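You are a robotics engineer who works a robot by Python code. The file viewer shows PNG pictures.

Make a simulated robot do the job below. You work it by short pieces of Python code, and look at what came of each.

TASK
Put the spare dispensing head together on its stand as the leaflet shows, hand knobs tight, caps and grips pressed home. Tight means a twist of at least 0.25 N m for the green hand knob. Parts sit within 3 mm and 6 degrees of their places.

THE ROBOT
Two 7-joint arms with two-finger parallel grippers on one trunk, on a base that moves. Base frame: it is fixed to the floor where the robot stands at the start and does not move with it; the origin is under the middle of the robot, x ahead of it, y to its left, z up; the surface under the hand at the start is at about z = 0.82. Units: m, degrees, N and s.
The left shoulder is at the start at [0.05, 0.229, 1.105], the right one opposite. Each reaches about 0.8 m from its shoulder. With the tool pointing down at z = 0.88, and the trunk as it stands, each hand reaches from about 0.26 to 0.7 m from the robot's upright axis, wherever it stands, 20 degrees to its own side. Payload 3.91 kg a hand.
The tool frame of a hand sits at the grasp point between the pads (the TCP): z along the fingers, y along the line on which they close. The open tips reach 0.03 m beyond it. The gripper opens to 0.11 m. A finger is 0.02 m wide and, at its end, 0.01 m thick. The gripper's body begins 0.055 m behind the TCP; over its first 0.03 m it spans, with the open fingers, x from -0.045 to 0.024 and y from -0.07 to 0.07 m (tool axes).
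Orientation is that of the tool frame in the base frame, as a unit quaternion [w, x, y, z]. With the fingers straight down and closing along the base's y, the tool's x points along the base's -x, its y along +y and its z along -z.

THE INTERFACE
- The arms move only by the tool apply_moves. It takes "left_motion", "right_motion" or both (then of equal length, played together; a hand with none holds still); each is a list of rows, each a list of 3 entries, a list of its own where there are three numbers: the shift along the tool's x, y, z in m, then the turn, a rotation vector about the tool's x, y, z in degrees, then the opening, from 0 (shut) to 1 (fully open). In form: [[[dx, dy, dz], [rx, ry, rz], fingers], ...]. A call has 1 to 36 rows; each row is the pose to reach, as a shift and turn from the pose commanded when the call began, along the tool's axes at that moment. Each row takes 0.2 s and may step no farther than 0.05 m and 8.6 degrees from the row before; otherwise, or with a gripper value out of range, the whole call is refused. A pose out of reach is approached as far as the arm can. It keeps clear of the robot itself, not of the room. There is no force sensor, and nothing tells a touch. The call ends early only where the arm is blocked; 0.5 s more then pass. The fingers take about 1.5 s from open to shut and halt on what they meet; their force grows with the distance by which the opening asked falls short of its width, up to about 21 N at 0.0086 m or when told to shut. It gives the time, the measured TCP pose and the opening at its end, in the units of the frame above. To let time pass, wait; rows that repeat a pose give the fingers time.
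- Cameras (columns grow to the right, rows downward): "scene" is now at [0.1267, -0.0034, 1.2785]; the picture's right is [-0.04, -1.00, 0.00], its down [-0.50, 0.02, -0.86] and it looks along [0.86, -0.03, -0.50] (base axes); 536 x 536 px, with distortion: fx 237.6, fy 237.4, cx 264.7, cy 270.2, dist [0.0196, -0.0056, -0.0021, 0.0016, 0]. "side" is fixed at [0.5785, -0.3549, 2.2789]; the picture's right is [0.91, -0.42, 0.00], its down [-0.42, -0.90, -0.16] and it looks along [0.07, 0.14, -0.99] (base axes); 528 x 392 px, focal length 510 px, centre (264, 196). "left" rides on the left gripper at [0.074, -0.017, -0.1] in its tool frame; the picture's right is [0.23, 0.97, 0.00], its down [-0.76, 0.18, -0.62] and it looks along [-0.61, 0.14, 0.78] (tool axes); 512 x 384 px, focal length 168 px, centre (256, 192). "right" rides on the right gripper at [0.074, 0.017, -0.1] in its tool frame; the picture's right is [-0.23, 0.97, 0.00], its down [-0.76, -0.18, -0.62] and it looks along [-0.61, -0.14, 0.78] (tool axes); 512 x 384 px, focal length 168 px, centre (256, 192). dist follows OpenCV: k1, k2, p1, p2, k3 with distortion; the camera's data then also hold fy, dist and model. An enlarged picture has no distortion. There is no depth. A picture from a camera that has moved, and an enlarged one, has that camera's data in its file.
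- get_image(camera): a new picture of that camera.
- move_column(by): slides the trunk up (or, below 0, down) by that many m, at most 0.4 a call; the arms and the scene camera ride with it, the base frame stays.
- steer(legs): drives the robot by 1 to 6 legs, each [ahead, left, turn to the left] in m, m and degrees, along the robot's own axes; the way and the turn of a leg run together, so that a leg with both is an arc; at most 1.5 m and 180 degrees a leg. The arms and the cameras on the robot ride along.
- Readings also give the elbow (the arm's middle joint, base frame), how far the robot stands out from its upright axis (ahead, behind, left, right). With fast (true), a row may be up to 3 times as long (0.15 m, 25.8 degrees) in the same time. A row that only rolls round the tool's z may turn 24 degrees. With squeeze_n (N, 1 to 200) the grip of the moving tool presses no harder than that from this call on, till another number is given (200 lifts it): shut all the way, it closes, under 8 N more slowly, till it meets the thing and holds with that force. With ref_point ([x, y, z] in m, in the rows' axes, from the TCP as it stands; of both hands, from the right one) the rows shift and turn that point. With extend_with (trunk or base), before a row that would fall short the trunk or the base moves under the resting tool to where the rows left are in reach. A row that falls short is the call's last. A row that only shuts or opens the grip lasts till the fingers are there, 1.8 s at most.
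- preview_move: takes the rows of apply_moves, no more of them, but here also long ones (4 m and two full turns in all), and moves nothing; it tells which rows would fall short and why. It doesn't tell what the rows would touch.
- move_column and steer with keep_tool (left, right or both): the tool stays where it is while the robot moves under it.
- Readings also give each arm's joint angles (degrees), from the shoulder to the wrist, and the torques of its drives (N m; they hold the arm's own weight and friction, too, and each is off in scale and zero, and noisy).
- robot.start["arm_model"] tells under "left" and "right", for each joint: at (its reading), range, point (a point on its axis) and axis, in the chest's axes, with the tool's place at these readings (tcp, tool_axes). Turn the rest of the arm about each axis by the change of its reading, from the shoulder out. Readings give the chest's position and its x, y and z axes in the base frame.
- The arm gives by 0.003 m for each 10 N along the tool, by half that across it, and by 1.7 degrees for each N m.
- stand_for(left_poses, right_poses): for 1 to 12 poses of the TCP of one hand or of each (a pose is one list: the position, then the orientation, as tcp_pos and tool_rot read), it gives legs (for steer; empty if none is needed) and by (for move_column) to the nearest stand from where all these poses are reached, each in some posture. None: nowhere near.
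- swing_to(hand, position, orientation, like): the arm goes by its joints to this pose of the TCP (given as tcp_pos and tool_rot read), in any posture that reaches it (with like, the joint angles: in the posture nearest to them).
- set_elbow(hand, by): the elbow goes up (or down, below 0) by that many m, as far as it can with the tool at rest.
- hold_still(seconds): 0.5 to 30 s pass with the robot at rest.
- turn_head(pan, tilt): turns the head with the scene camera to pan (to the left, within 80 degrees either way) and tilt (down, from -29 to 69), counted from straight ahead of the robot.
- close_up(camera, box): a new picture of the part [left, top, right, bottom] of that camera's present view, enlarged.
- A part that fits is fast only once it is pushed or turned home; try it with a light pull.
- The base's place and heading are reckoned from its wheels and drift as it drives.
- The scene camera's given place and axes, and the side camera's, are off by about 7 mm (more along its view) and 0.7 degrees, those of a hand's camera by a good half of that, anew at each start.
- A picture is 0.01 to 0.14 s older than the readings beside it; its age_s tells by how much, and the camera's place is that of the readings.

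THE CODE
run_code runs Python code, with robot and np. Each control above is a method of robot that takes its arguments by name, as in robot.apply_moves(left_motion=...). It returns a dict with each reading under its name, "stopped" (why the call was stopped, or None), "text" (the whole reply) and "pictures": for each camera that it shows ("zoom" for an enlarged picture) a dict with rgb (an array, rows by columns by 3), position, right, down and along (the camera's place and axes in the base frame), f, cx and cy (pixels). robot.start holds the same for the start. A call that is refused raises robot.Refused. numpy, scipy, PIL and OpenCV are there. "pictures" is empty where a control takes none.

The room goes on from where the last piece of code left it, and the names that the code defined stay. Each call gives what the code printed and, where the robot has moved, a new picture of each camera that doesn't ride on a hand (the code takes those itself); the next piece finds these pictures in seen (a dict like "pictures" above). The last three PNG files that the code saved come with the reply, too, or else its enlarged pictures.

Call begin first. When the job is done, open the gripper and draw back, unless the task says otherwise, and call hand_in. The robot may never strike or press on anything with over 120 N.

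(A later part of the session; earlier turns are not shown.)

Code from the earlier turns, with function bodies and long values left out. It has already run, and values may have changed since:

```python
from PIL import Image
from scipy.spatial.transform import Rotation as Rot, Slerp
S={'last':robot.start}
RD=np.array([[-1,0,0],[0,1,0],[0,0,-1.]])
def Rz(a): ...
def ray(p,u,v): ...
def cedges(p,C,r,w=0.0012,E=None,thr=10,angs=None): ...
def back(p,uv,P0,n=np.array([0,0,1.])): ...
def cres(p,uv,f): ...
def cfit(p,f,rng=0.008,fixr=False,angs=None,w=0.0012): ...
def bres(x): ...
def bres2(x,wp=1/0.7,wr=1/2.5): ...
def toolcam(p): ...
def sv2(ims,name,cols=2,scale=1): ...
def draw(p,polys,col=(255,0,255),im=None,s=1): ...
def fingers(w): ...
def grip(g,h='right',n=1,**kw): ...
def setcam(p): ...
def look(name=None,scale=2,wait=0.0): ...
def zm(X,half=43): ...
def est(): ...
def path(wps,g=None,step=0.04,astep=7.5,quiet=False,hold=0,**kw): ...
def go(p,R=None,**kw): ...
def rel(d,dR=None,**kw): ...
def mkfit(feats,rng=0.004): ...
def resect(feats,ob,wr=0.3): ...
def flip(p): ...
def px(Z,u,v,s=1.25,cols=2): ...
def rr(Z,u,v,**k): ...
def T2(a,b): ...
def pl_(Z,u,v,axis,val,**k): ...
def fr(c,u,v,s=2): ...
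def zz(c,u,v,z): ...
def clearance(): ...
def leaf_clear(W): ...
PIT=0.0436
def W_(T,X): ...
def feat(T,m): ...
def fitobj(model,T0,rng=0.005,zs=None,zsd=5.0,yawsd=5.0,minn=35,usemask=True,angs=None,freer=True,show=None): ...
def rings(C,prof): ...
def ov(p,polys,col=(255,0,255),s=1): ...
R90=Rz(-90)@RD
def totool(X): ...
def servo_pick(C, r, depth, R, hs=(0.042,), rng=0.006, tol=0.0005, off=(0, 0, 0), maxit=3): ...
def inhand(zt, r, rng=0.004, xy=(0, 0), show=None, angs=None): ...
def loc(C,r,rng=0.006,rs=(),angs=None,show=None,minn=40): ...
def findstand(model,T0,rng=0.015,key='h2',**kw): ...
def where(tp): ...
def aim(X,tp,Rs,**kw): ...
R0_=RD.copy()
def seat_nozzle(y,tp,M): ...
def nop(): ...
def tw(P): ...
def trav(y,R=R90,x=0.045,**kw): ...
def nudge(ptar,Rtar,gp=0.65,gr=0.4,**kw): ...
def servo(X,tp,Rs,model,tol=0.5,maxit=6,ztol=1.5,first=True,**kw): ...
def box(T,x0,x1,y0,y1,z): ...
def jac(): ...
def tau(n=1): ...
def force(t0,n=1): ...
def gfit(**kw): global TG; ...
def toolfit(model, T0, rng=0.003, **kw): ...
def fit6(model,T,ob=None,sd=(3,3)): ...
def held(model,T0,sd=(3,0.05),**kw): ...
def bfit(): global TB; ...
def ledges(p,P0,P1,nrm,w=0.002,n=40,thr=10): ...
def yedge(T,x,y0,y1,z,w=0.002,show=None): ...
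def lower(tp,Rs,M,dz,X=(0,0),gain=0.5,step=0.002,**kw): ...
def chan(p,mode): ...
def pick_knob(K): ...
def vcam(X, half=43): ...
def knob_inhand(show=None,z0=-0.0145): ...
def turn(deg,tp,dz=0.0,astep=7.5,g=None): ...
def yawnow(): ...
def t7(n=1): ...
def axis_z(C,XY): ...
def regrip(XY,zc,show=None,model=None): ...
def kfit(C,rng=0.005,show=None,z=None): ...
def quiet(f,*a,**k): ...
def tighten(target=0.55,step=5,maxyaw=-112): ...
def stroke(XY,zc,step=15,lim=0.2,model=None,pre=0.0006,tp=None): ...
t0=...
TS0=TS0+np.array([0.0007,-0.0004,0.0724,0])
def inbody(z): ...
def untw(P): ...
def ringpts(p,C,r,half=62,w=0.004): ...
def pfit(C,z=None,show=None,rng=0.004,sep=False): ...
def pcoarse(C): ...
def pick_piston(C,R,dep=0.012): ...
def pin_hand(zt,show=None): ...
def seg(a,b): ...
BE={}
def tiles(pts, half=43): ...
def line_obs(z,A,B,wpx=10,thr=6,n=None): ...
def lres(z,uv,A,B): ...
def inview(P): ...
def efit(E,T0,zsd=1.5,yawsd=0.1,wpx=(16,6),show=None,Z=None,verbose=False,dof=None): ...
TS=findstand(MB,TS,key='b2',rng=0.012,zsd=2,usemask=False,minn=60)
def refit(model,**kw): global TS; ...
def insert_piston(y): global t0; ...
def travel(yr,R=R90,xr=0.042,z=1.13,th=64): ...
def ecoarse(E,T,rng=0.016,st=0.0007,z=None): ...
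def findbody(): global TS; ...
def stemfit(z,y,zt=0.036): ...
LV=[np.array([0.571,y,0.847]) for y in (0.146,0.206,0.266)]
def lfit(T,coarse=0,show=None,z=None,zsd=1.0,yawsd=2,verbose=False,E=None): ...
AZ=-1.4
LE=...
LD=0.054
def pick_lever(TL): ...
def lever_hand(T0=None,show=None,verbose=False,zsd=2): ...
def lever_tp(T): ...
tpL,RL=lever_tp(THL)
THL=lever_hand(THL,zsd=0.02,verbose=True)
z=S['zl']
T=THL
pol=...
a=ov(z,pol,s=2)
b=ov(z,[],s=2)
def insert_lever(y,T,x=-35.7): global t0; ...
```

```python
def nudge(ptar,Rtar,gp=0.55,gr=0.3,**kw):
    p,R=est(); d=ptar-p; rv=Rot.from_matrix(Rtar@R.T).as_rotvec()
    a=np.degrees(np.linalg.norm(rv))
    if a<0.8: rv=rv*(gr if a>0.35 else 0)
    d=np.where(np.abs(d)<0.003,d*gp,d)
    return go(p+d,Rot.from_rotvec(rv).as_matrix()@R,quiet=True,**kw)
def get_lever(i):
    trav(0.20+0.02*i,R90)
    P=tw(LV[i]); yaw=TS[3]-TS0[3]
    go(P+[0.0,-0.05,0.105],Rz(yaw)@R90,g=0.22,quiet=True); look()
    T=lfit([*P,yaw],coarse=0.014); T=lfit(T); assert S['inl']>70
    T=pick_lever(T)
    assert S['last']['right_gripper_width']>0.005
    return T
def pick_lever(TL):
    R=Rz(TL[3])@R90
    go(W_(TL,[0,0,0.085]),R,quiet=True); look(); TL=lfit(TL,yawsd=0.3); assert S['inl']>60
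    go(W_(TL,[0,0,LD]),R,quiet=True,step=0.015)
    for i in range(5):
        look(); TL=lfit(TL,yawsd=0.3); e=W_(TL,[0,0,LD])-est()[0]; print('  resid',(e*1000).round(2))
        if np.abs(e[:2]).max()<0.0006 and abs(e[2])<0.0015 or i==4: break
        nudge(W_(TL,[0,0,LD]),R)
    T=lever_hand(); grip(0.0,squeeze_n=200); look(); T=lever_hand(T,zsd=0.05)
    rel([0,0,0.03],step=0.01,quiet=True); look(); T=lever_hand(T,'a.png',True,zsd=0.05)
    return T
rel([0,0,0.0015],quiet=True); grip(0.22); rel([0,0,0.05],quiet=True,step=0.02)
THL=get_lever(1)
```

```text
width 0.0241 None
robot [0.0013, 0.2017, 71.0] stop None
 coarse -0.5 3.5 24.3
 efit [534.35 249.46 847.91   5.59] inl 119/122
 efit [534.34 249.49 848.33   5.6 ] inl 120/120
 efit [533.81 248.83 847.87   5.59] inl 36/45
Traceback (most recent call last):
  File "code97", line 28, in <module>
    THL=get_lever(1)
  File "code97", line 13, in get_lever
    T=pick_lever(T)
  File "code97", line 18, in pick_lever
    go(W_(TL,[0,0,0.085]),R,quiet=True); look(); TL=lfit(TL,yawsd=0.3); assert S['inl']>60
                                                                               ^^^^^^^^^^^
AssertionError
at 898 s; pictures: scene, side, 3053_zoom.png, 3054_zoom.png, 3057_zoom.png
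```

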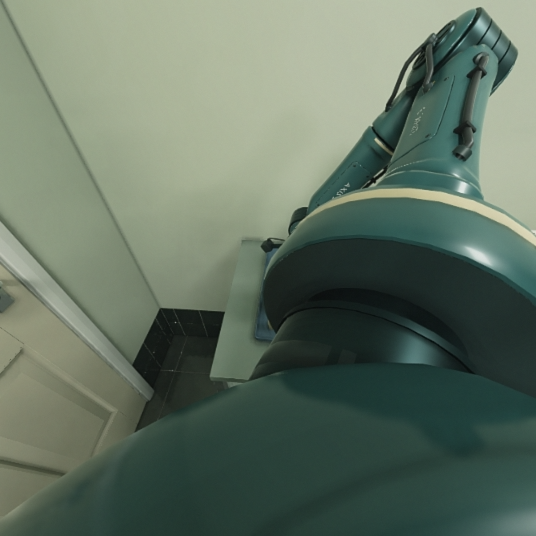

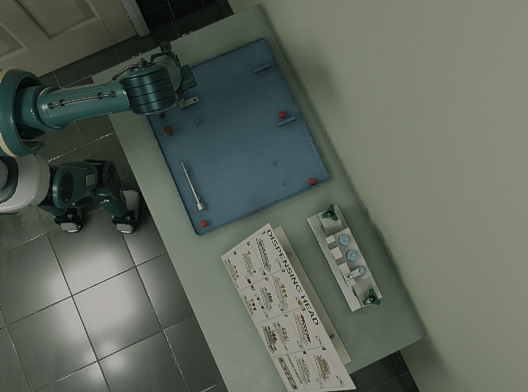

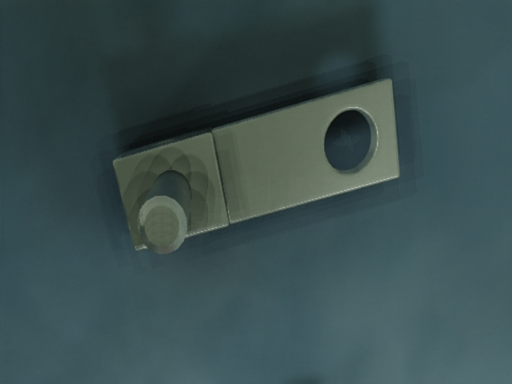

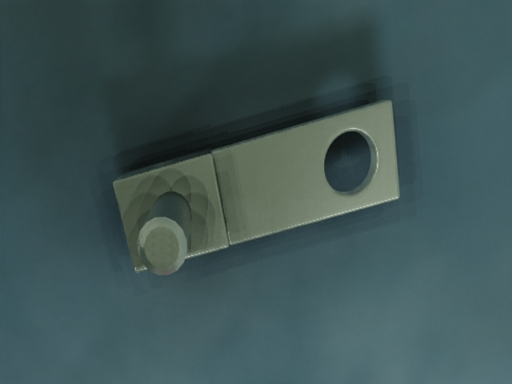

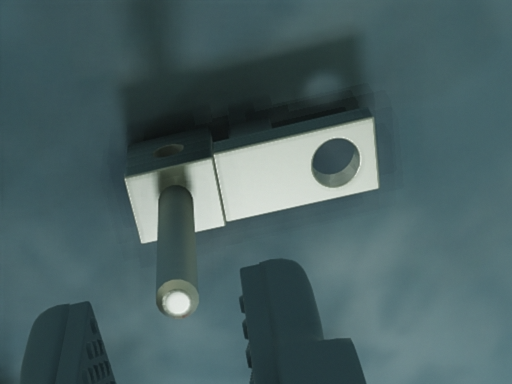

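```python
def pick_lever(TL):
    R=Rz(TL[3])@R90
    go(W_(TL,[0,0,0.085]),R,quiet=True); look(); TL=lfit(TL,0.004,yawsd=0.3); assert S['inl']>60
    go(W_(TL,[0,0,LD]),R,quiet=True,step=0.015)
    for i in range(5):
        look(); TL=lfit(TL,0.003,yawsd=0.3); e=W_(TL,[0,0,LD])-est()[0]; print('  resid',(e*1000).round(2)); assert S['inl']>60
        if np.abs(e[:2]).max()<0.0006 and abs(e[2])<0.0015 or i==4: break
        nudge(W_(TL,[0,0,LD]),R)
    T=lever_hand([0,e[1],-LD+e[2],0]); grip(0.0,squeeze_n=200); look(); T=lever_hand(T,zsd=0.05)
    rel([0,0,0.03],step=0.01,quiet=True); look(); T=lever_hand(T,'a.png',True,zsd=0.05)
    return T
THL=pick_lever(np.array([0.5343,0.2495,0.8475,5.6]))
def put_lever(y,THL):
    trav(-0.31,R90)
    T=lever_hand(THL,zsd=0.02); T[:2]=(T[:2]+THL[:2])/2; T[3]=(T[3]+THL[3])/2; tpL,RL=lever_tp(T)
    aim([-0.0355,y,0.11],tpL,RL); findbody()
    aim([-0.0355,y,0.047],tpL,RL,step=0.015); refit(BE); print(where(tpL))
    return T
THL=put_lever(0,THL)
```

```text
coarse -1.0 0.0 24.4
 efit [532.75 248.82 846.67   5.63] inl 101/102
 coarse -0.5 0.5 23.6
 efit [533.07 249.31 847.05   5.69] inl 99/100
  resid [ 0.76 -0.77  0.65]
 coarse 0.5 1.5 23.6
 efit [534.13 249.92 846.18   5.69] inl 103/103
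  resid [-0.49  0.39  1.15]
 efit [ -0.83   0.14 -53.41   0.08] inl 102/102
width 0.0072 None
 efit [-4.000e-02  2.600e-01 -5.341e+01 -2.400e-01] inl 99/100
 efit [ -0.09   0.21 -53.41  -0.37] inl 92/99
{'l1': (0.4, 15), 'l2': (0.5, 14), 'l3': (0.4, 15), 'r1': (-0.3, 4), 'r2': (-1.3, 11), 'r3': (-1.4, 14), 'e0': (-0.4, 9), 'e1': (0.0, 11), 'm': (0.3, 6)}
robot [0.0485, -0.3363, 69.4] stop None
robot [0.0648, -0.3349, 69.7] stop None
 efit [ -0.13  -0.97 -53.41   1.48] inl 63/83
-> [ 800.9 -328.7 1111.6] err [-1.6  0.  -0.1] ang [-0.2  0.1 -0.4] w 0.0072 elb z 1.3797
 coarse 2.9 6.4 17.5
 efit [ 839.55 -317.76  950.84    7.13] inl 119/232
 efit [ 839.51 -317.74  951.35    7.12] inl 116/239
-> [ 804.3 -321.7 1051.8] err [-0.4  0.8 -3.7] ang [-0.1 -0.3  0.5] w 0.0072 elb z 1.3503
 efit [ 837.19 -316.68  949.2     6.97] inl 212/253
[-34.0588181   -0.0940755   46.24142554]
at 912 s; pictures: scene, side, a.png
```

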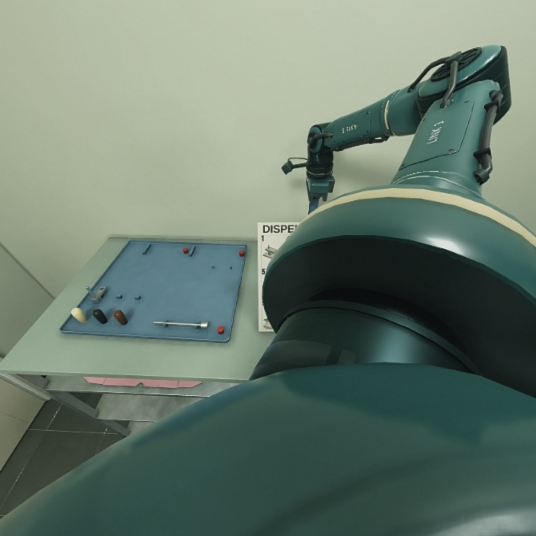

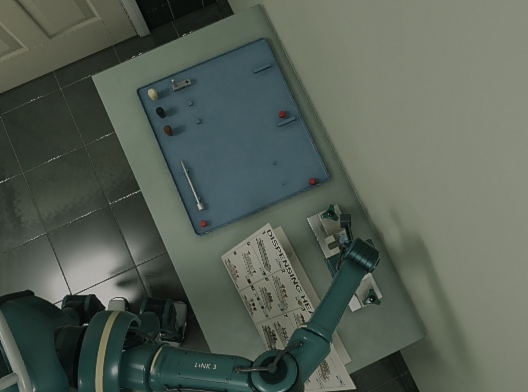

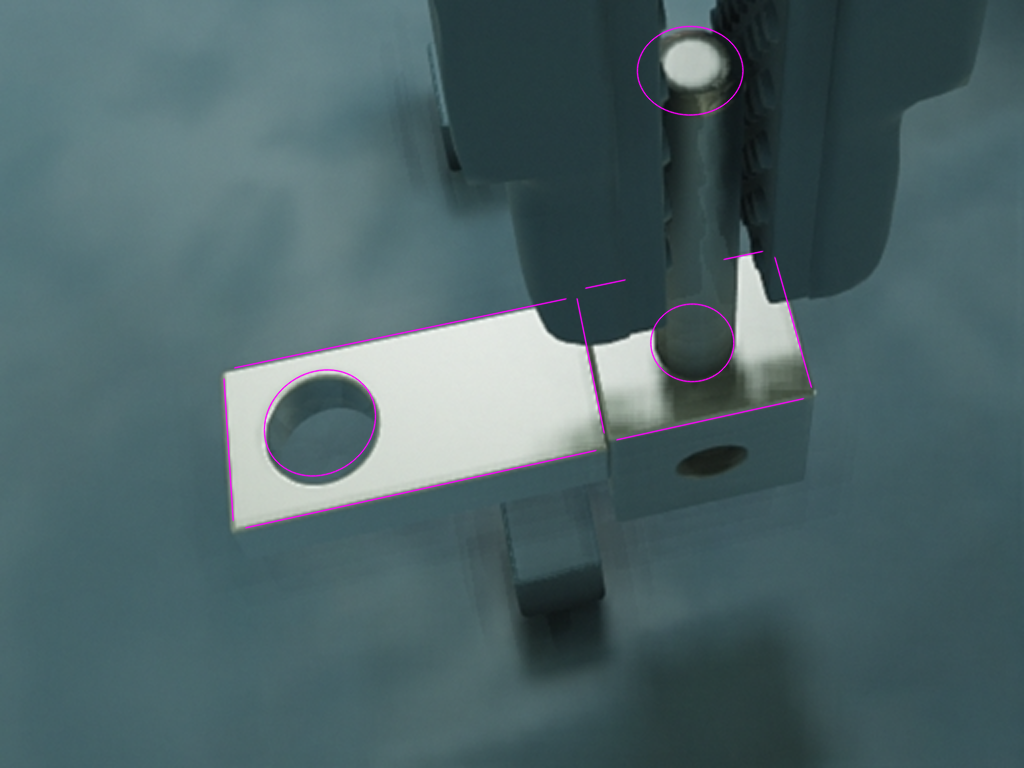

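```python
def lshow(T,name='a.png'):
    z=vcam([0.017,0,-LD],48)
    pol=[[W_(T,a),W_(T,b)] for a,b in LE.values()]+rings(W_(T,[0.0357,0,AZ/1e3]),[(5.15,0)])+[[W_(T,[0.011,0.008,-0.0075]),W_(T,[0.044,0.008,-0.0075])],[W_(T,[-0.01,0.008,-0.021]),W_(T,[0.01,0.008,-0.021])]]
    Image.fromarray(ov(z,pol,s=2)[200:600,150:900]).resize((1125,600),Image.LANCZOS).save(name)
THL=np.array([-0.00009,0.00021,-0.05341,-0.3]); lshow(THL); T_=lever_hand(THL,zsd=0.02,verbose=True)
```

```text
efit [-5.000e-02 -1.500e-01 -5.341e+01  3.800e-01] inl 86/98
{'l1': (0.5, 15), 'l2': (-0.2, 14), 'l3': (1.2, 15), 'r1': (-2.3, 4), 'r2': (-1.3, 11), 'r3': (-0.5, 14), 'e0': (0.2, 10), 'e1': (-0.7, 11), 'm': (0.8, 4)}
at 912 s; pictures: a.png
```

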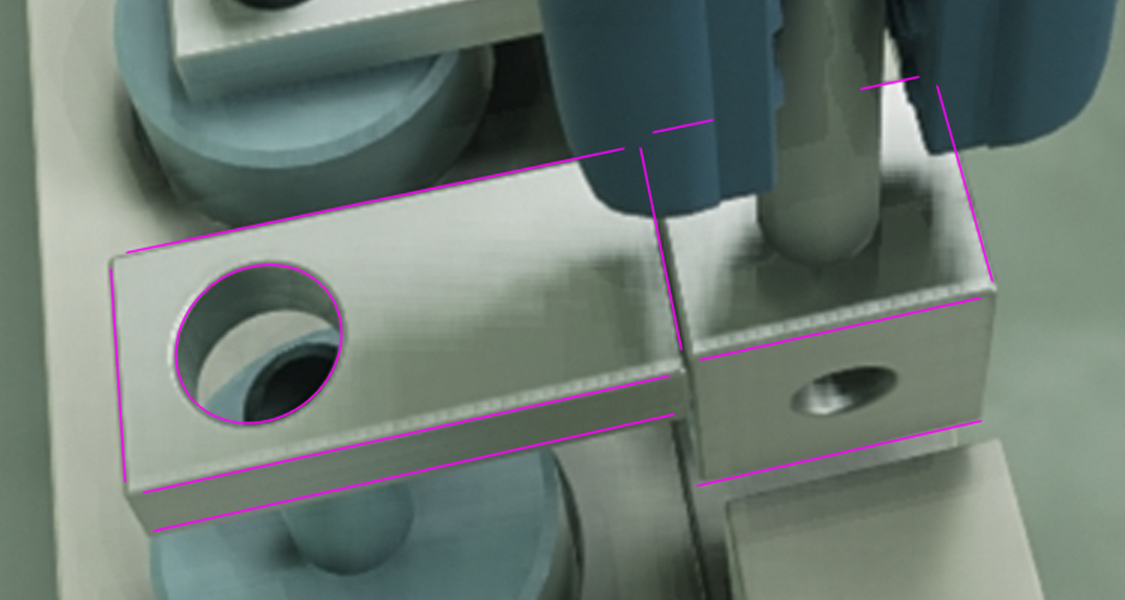

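```python
THL=np.array([-0.00008,0.0001,-0.0534,0.0])
tp=insert_lever(-0.0001,THL,x=-35.8); lshow(THL)
```

```text
start [-36.64  -1.59  45.33]
[-36.2    1.34  42.94] [ 1.   0.5 -0.8]
[-36.1    0.53  41.61] [ 2.   0.2 -1.2]
[-36.08   0.49  41.58] [ 0.6 -0.4 -4.7]
[-36.03   0.44  41.64] [-3.7 -3.  -4.5]
at 919 s; pictures: scene, side, a.png
```

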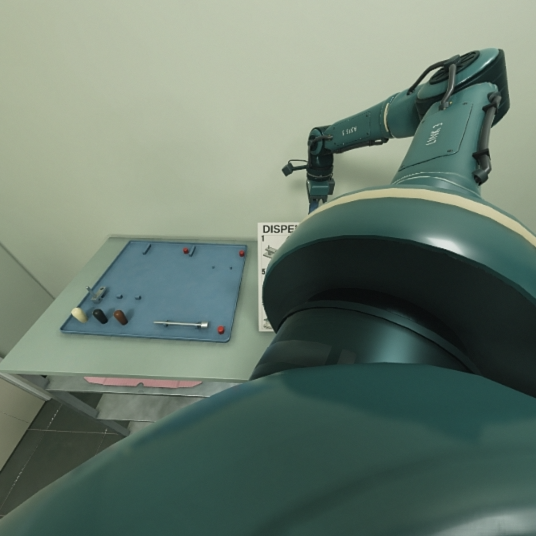

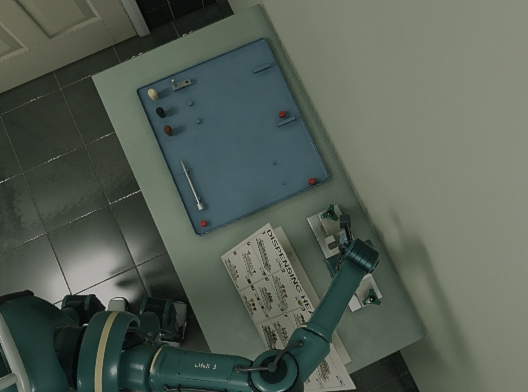

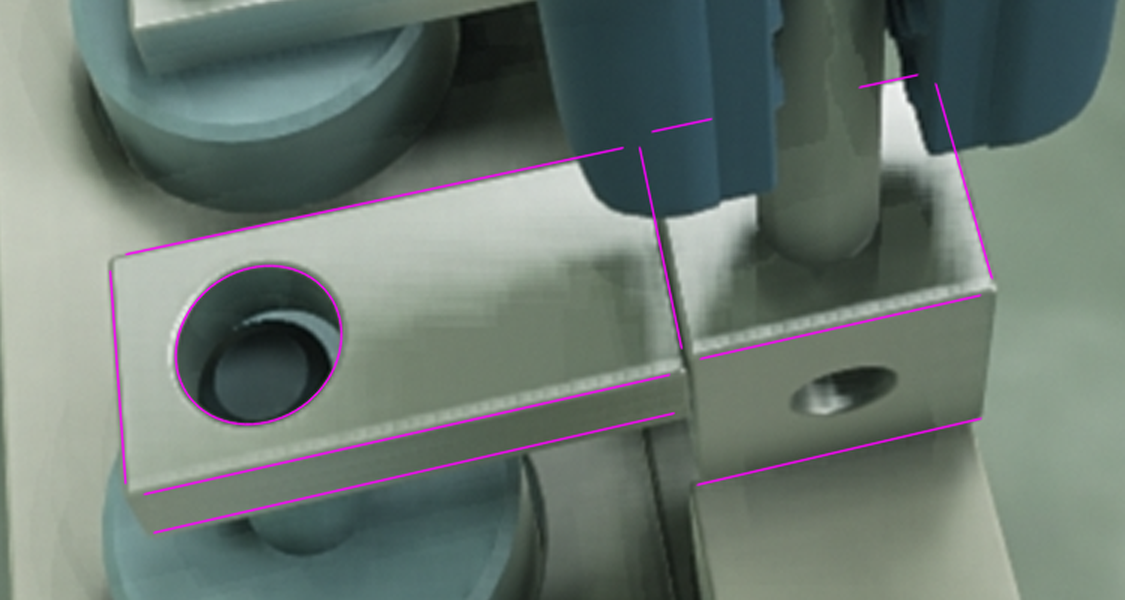

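```python
nop()
def srel(d,**k): return rel(Rz(TS[3])@np.array(d,float)/1000,quiet=True,**k)
def stat(tp,M=None,**kw):
    quiet(refit,M or BE,**kw); w=where(tp); print(w.round(2),force(t0)); return w
srel([0,0,2.0]); w=stat(tp)
for i in range(5):
    srel([0.1,-0.4,-0.3]); w=stat(tp)
    if w[2]<41: break
```

```text
[-35.54   0.46  41.82] [ 2.8 -0.3 -4.7]
[-35.53   0.38  41.73] [-2.2 -3.  -2.5]
[-34.9   -0.05  41.65] [ 2.4 -0.9 -4.5]
[-34.89  -0.13  41.56] [-3.7 -3.8 -3. ]
[-34.87  -0.15  41.56] [-2.  -3.2 -3.8]
[-34.74  -1.41  37.81] [ 2.2 -1.9 -1.7]
at 921 s; pictures: scene, side, n.png
```

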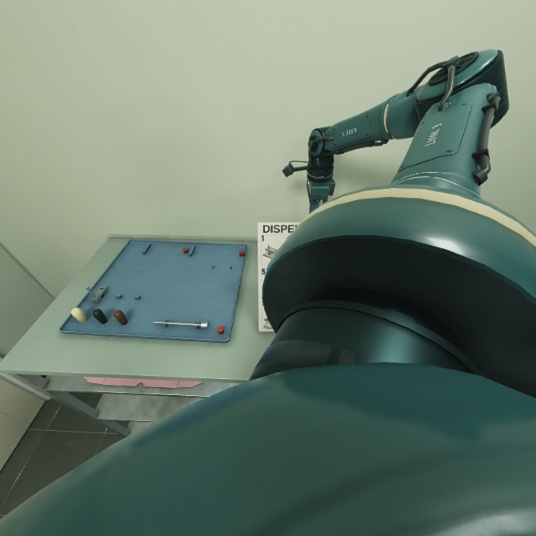

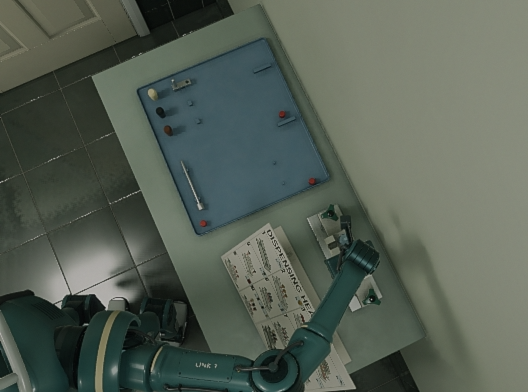

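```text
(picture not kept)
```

```python
def down_lever(tp,RL,X,steps):
    stuck=0
    for dz in steps:
        z0=where(tp)[2]
        f=quiet(lower,tp,RL,BE,dz,X=X,gain=0.4,step=0.002); w=where(tp); print(w.round(2),f)
        stuck=stuck+1 if z0-w[2]<0.3 else 0
        if f[2]<-7 or stuck>=2: break
    return w
w=down_lever(tp,lever_tp(THL)[1],(-35.7,-0.8),(0.005,0.005,0.004,0.003,0.0015,0.0015,0.0015))
assert w[2]<21.5
lshow(THL,'b.png')
rel([0,0,0.002],quiet=True); grip(0.22); rel([0,0,0.05],quiet=True,step=0.02)
THL=quiet(get_lever,2); print(THL*[1e3,1e3,1e3,1])
```

```text
[-35.22  -1.41  33.73] [ 2.9 -1.4 -2.6]
[-35.04  -2.14  29.1 ] [ 2.5 -2.7 -2.6]
[-35.15  -1.4   24.65] [ 1.  -0.4 -1.4]
[-35.8   -1.38  22.08] [ 1.2  0.5 -1.1]
[-36.17  -1.34  20.11] [ 1.4  0.3 -1.8]
[-36.02  -1.18  20.02] [-1.6  0.6 -1.6]
[-36.    -1.09  19.99] [-0.7 -0.9 -4.1]
width 0.0241 None
robot [0.0025, 0.2308, 69.9] stop None
{'l1': (0.5, 15), 'l2': (0.1, 14), 'l3': (0.8, 15), 'r1': (-1.2, 4), 'r2': (-1.5, 11), 'r3': (-1.0, 14), 'e0': (-0.7, 8), 'e1': (0.2, 11), 'm': (0.2, 7)}
[ -0.08064226  -0.7458541  -53.98353452   0.43965386]
at 940 s; pictures: scene, side, b.png, a.png
```

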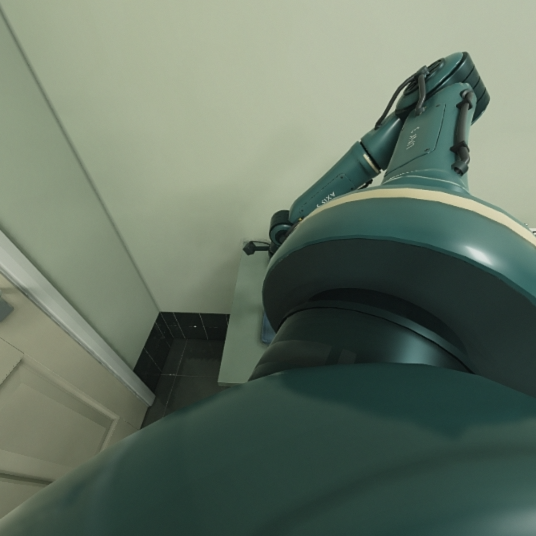

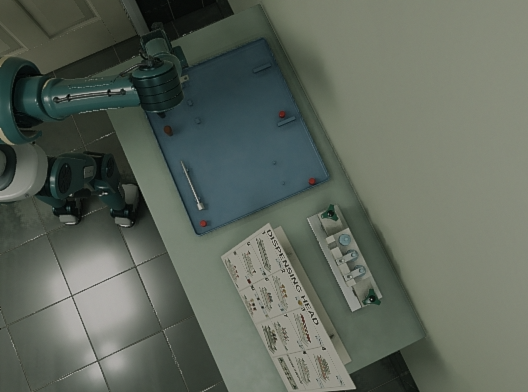

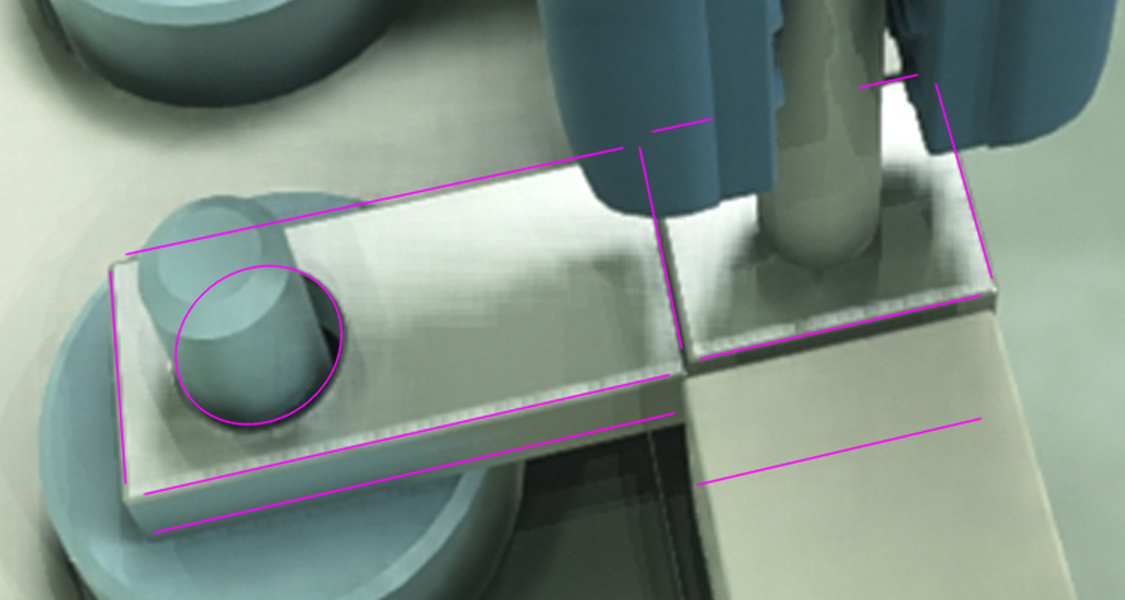

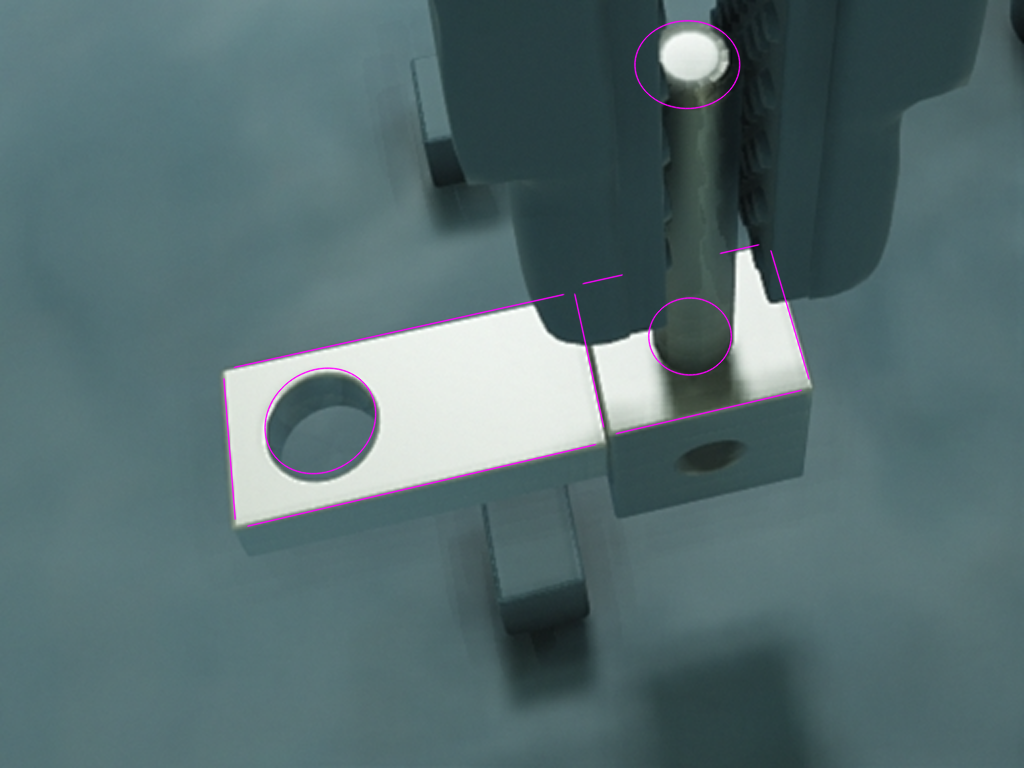

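```python
trav(-0.28,R90)
tpL,RL=lever_tp(THL); y=0.04365-0.0007
aim([-0.0355,0.0,0.125],tpL,RL); findbody()
aim([-0.0355,y,0.11],tpL,RL,quiet=True); refit(BE)
aim([-0.0355,y,0.047],tpL,RL,step=0.015); refit(BE); print(where(tpL)); lshow(THL,'b.png')
tp=insert_lever(y,THL,x=-35.7); lshow(THL)
```

```text
robot [0.064, -0.2859, 71.5] stop None
-> [ 803.  -319.6 1128.7] err [ 0.2  0.5 -1.2] ang [ 0.1 -0.2  0.2] w 0.0069 elb z 1.3916
 coarse 5.7 9.9 17.1
 efit [ 845.13 -305.99  952.23    8.02] inl 137/220
 efit [ 845.16 -305.97  953.37    8.03] inl 139/234
 efit [ 848.06 -303.09  951.63    7.99] inl 112/162
-> [ 806.9 -264.7 1052.6] err [-1.8 -2.4 -1.1] ang [-0.1  0.2 -0. ] w 0.0069 elb z 1.3498
 efit [ 846.87 -303.3   951.94    7.96] inl 98/159
[-36.65885176  41.51575414  46.44553094]
start [-35.61  42.65  44.85]
[-36.01  42.09  41.56] [-1.7 -0.7  0.6]
[-34.98  42.7   38.49] [-0.7  0.3 -0.8]
[-34.84  42.71  37.23] [ 0.4 -0.4 -3.9]
[-34.89  42.67  37.18] [-1.6 -1.  -5.7]
[-34.94  42.67  37.18] [ -5.6  -2.9 -10.2]
at 957 s; pictures: scene, side, b.png, a.png
```

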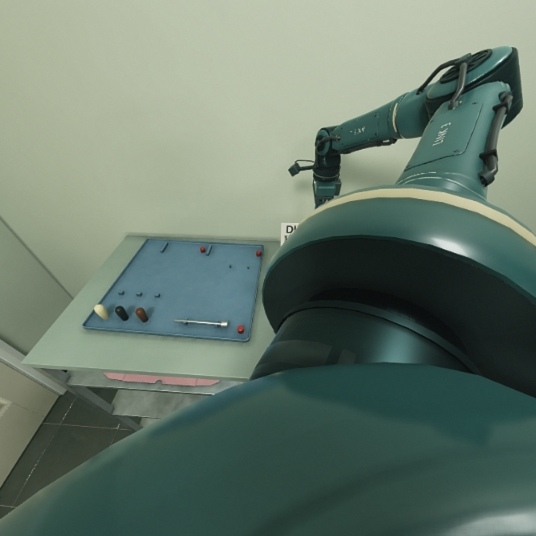

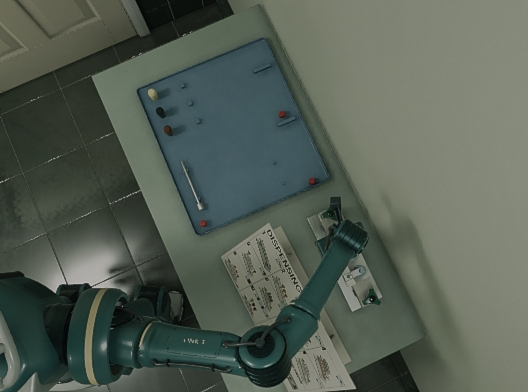

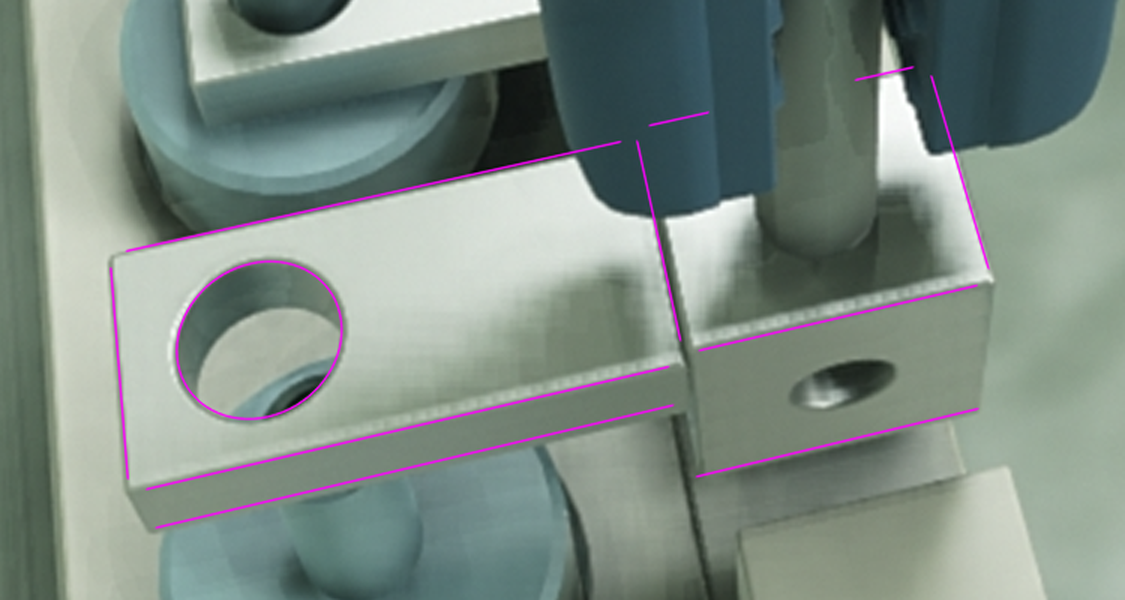

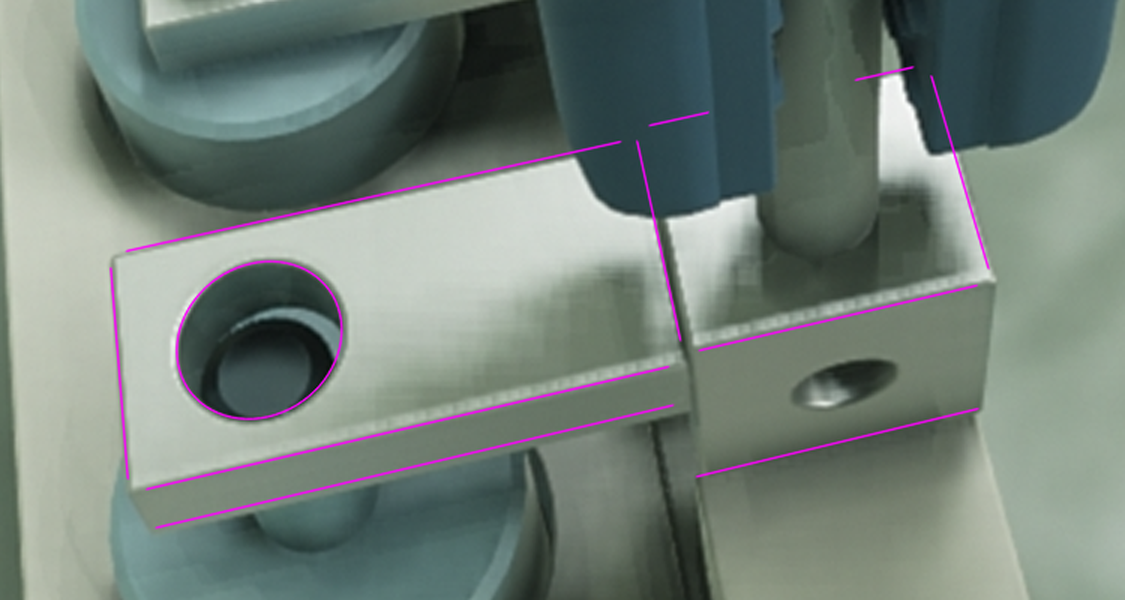

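```python
ZB=0.9493
_refit_e=refit
def refit(model,**kw):
    if isinstance(next(iter(model.values())),tuple):
        TS[2]=ZB; kw.setdefault('zsd',0.25)
    return _refit_e(model,**kw)
srel([0,0,3.5]); w=stat(tp); z0=w[2]
for i in range(8):
    srel([-0.1,-0.45,0]); w=stat(tp)
    if w[2]<z0-1: break
lshow(THL)
```

```text
[-35.68  44.01  41.67] [-6.1 -1.5 -4.9]
[-35.78  44.01  41.69] [-7.1 -2.8 -5. ]
[-35.47  43.57  40.11] [-1.  -3.  -5.8]
at 958 s; pictures: scene, side, a.png
```

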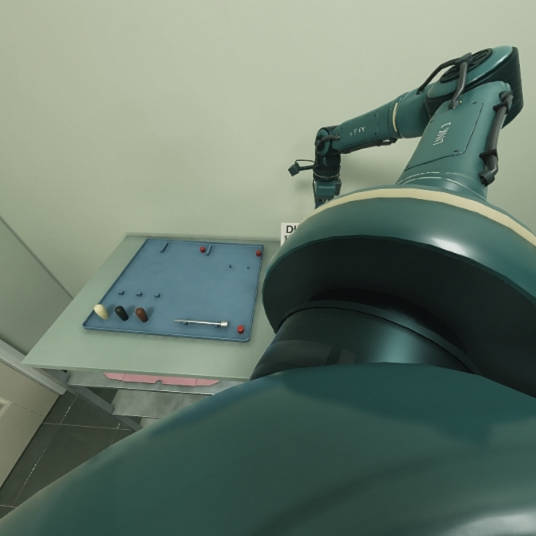

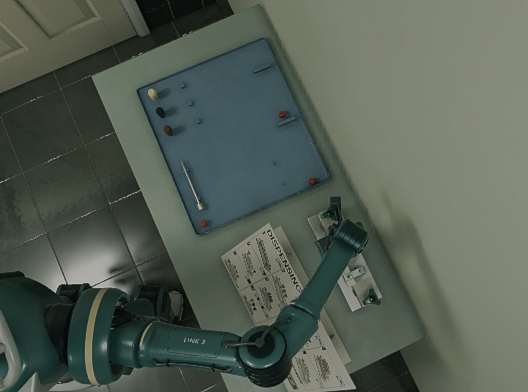

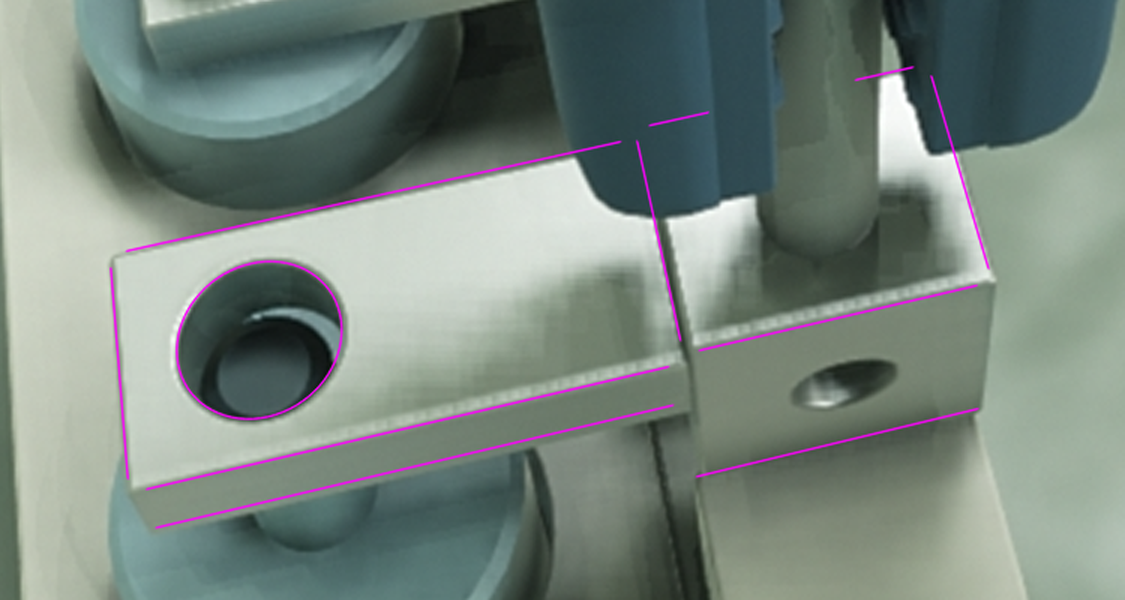

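```python
srel([0,0,1.0])
for i in range(8):
    srel([0,-0.45,0]); w=stat(tp)
    if w[2]<39.3 or w[1]<42.3: break
lshow(THL)
```

```text
[-35.84  43.58  40.98] [-2.4 -2.9 -3.8]
[-35.86  43.58  40.96] [-2.6 -2.9 -4.2]
[-35.75  42.91  41.33] [ 0.  -2.4 -5.1]
[-35.82  42.89  41.29] [-4.8 -3.3 -2.8]
[-36.41  42.    38.58] [ 2.4 -1.8 -3.2]
at 961 s; pictures: scene, side, a.png
```

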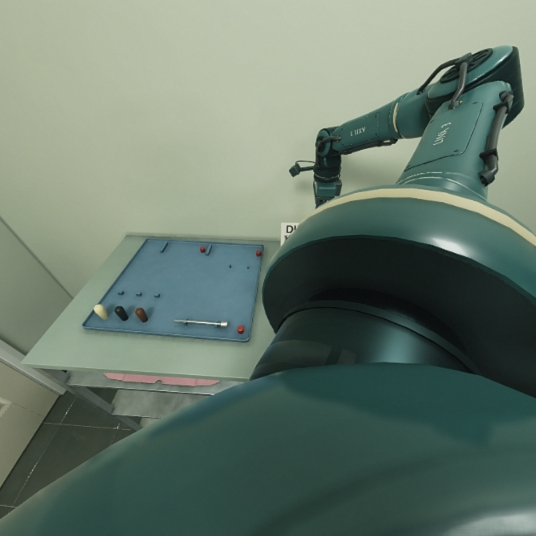

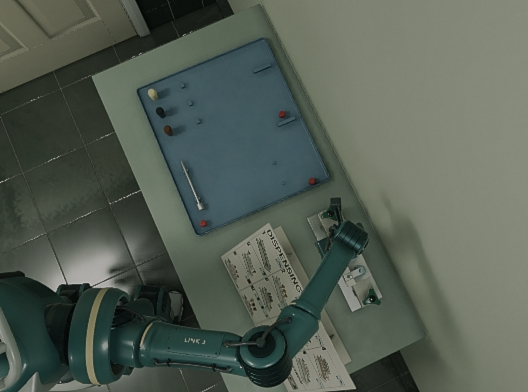

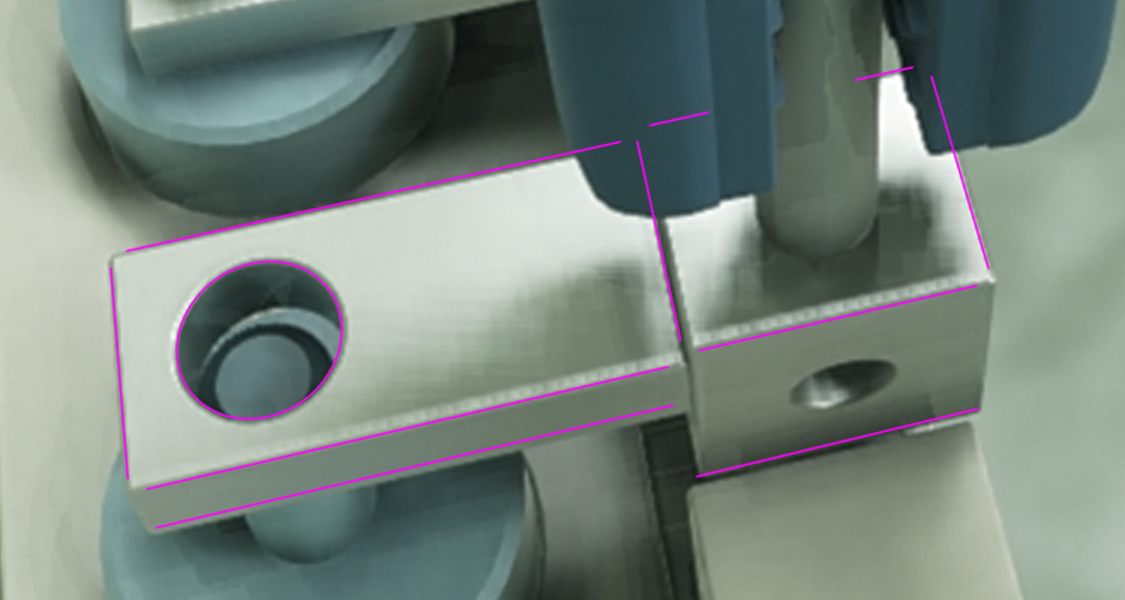

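```python
w=down_lever(tp,RL,(-35.7,42.5),(0.003,0.005,0.005,0.003,0.002,0.0015,0.0015,0.0015))
assert w[2]<22
rel([0,0,0.002],quiet=True); grip(0.22); rel([0,0,0.055],quiet=True,step=0.02)
aim([0.01,-0.015,0.135],[0,0,0],Rz(-45)@RD,quiet=True); aim([0.035,-0.015,0.125],[0,0,0],R0_,g=1.0,quiet=True); refit(BE,yawsd=1,zsd=1.5)
LT={}
for i,y in ((1,0.04365),(0,0),(-1,-0.04365)):
    z=inbody(zm(W_(TS,[-0.018,y,0.021]),48)); LT[i]=z
sv2([ov(LT[i],[[W_([-0.0356,y,0.021,0],a),W_([-0.0356,y,0.021,0],b)] for a,b in LE.values()]) for i,y in ((1,0.04365),(0,0),(-1,-0.04365))],'a.png',3)
```

```text
[-36.75  41.84  36.7 ] [-2.8 -4.7 -0.6]
[-36.85  42.13  31.85] [ 2.  -2.8 -3.3]
[-35.91  41.96  27.28] [ 2.4 -2.9 -3. ]
[-35.3   41.65  23.75] [ 2.7 -3.  -3.1]
[-35.47  41.52  21.3 ] [-2.  -4.5 -0.6]
[-36.49  41.94  21.28] [-2.1 -2.9 -1.1]
[-35.86  42.14  20.69] [ 0.8 -1.3 -2.1]
[-35.78  41.87  19.75] [-5.2 -4.5 -2.2]
width 0.0244 None
 efit [ 844.16 -304.18  950.28    7.67] inl 316/412
at 972 s; pictures: scene, side, a.png
```

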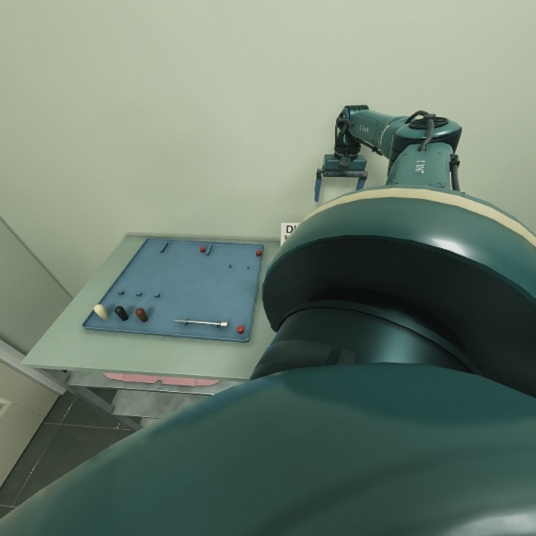

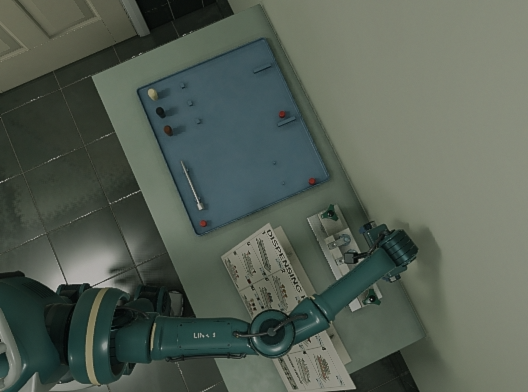

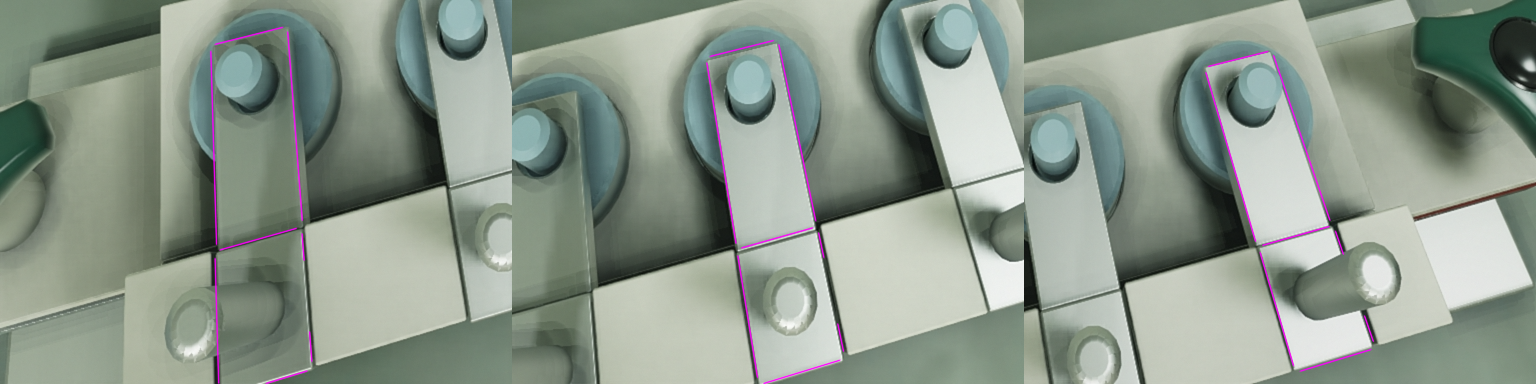

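```python
trav(0.06,R90)
Pc=tw([0.505,-0.04,0.838]); yw=TS[3]-TS0[3]
go(Pc+Rz(yw)@[0.0,-0.005,0.12],Rz(yw)@R90,g=0.6,quiet=True); A1_=look('a.png',2)
ZP1=[zm(tw([0.505,y,0.838])) for y in (0.04,-0.105)]
go(Pc+Rz(yw)@[-0.01,-0.0,0.13],Rz(yw-135)@RD,g=1.0,quiet=True); go(Pc+Rz(yw)@[0.03,0.01,0.11],Rz(yw-180)@RD,quiet=True); A2_=look()
ZP1+=[zm(tw([0.505,y,0.838])) for y in (0.04,-0.105)]
sv2([flip(z) for z in ZP1],'b.png',2,1.25)
```

```text
robot [0.0266, 0.0485, 71.7] stop None
at 984 s; pictures: scene, side, a.png, b.png
```

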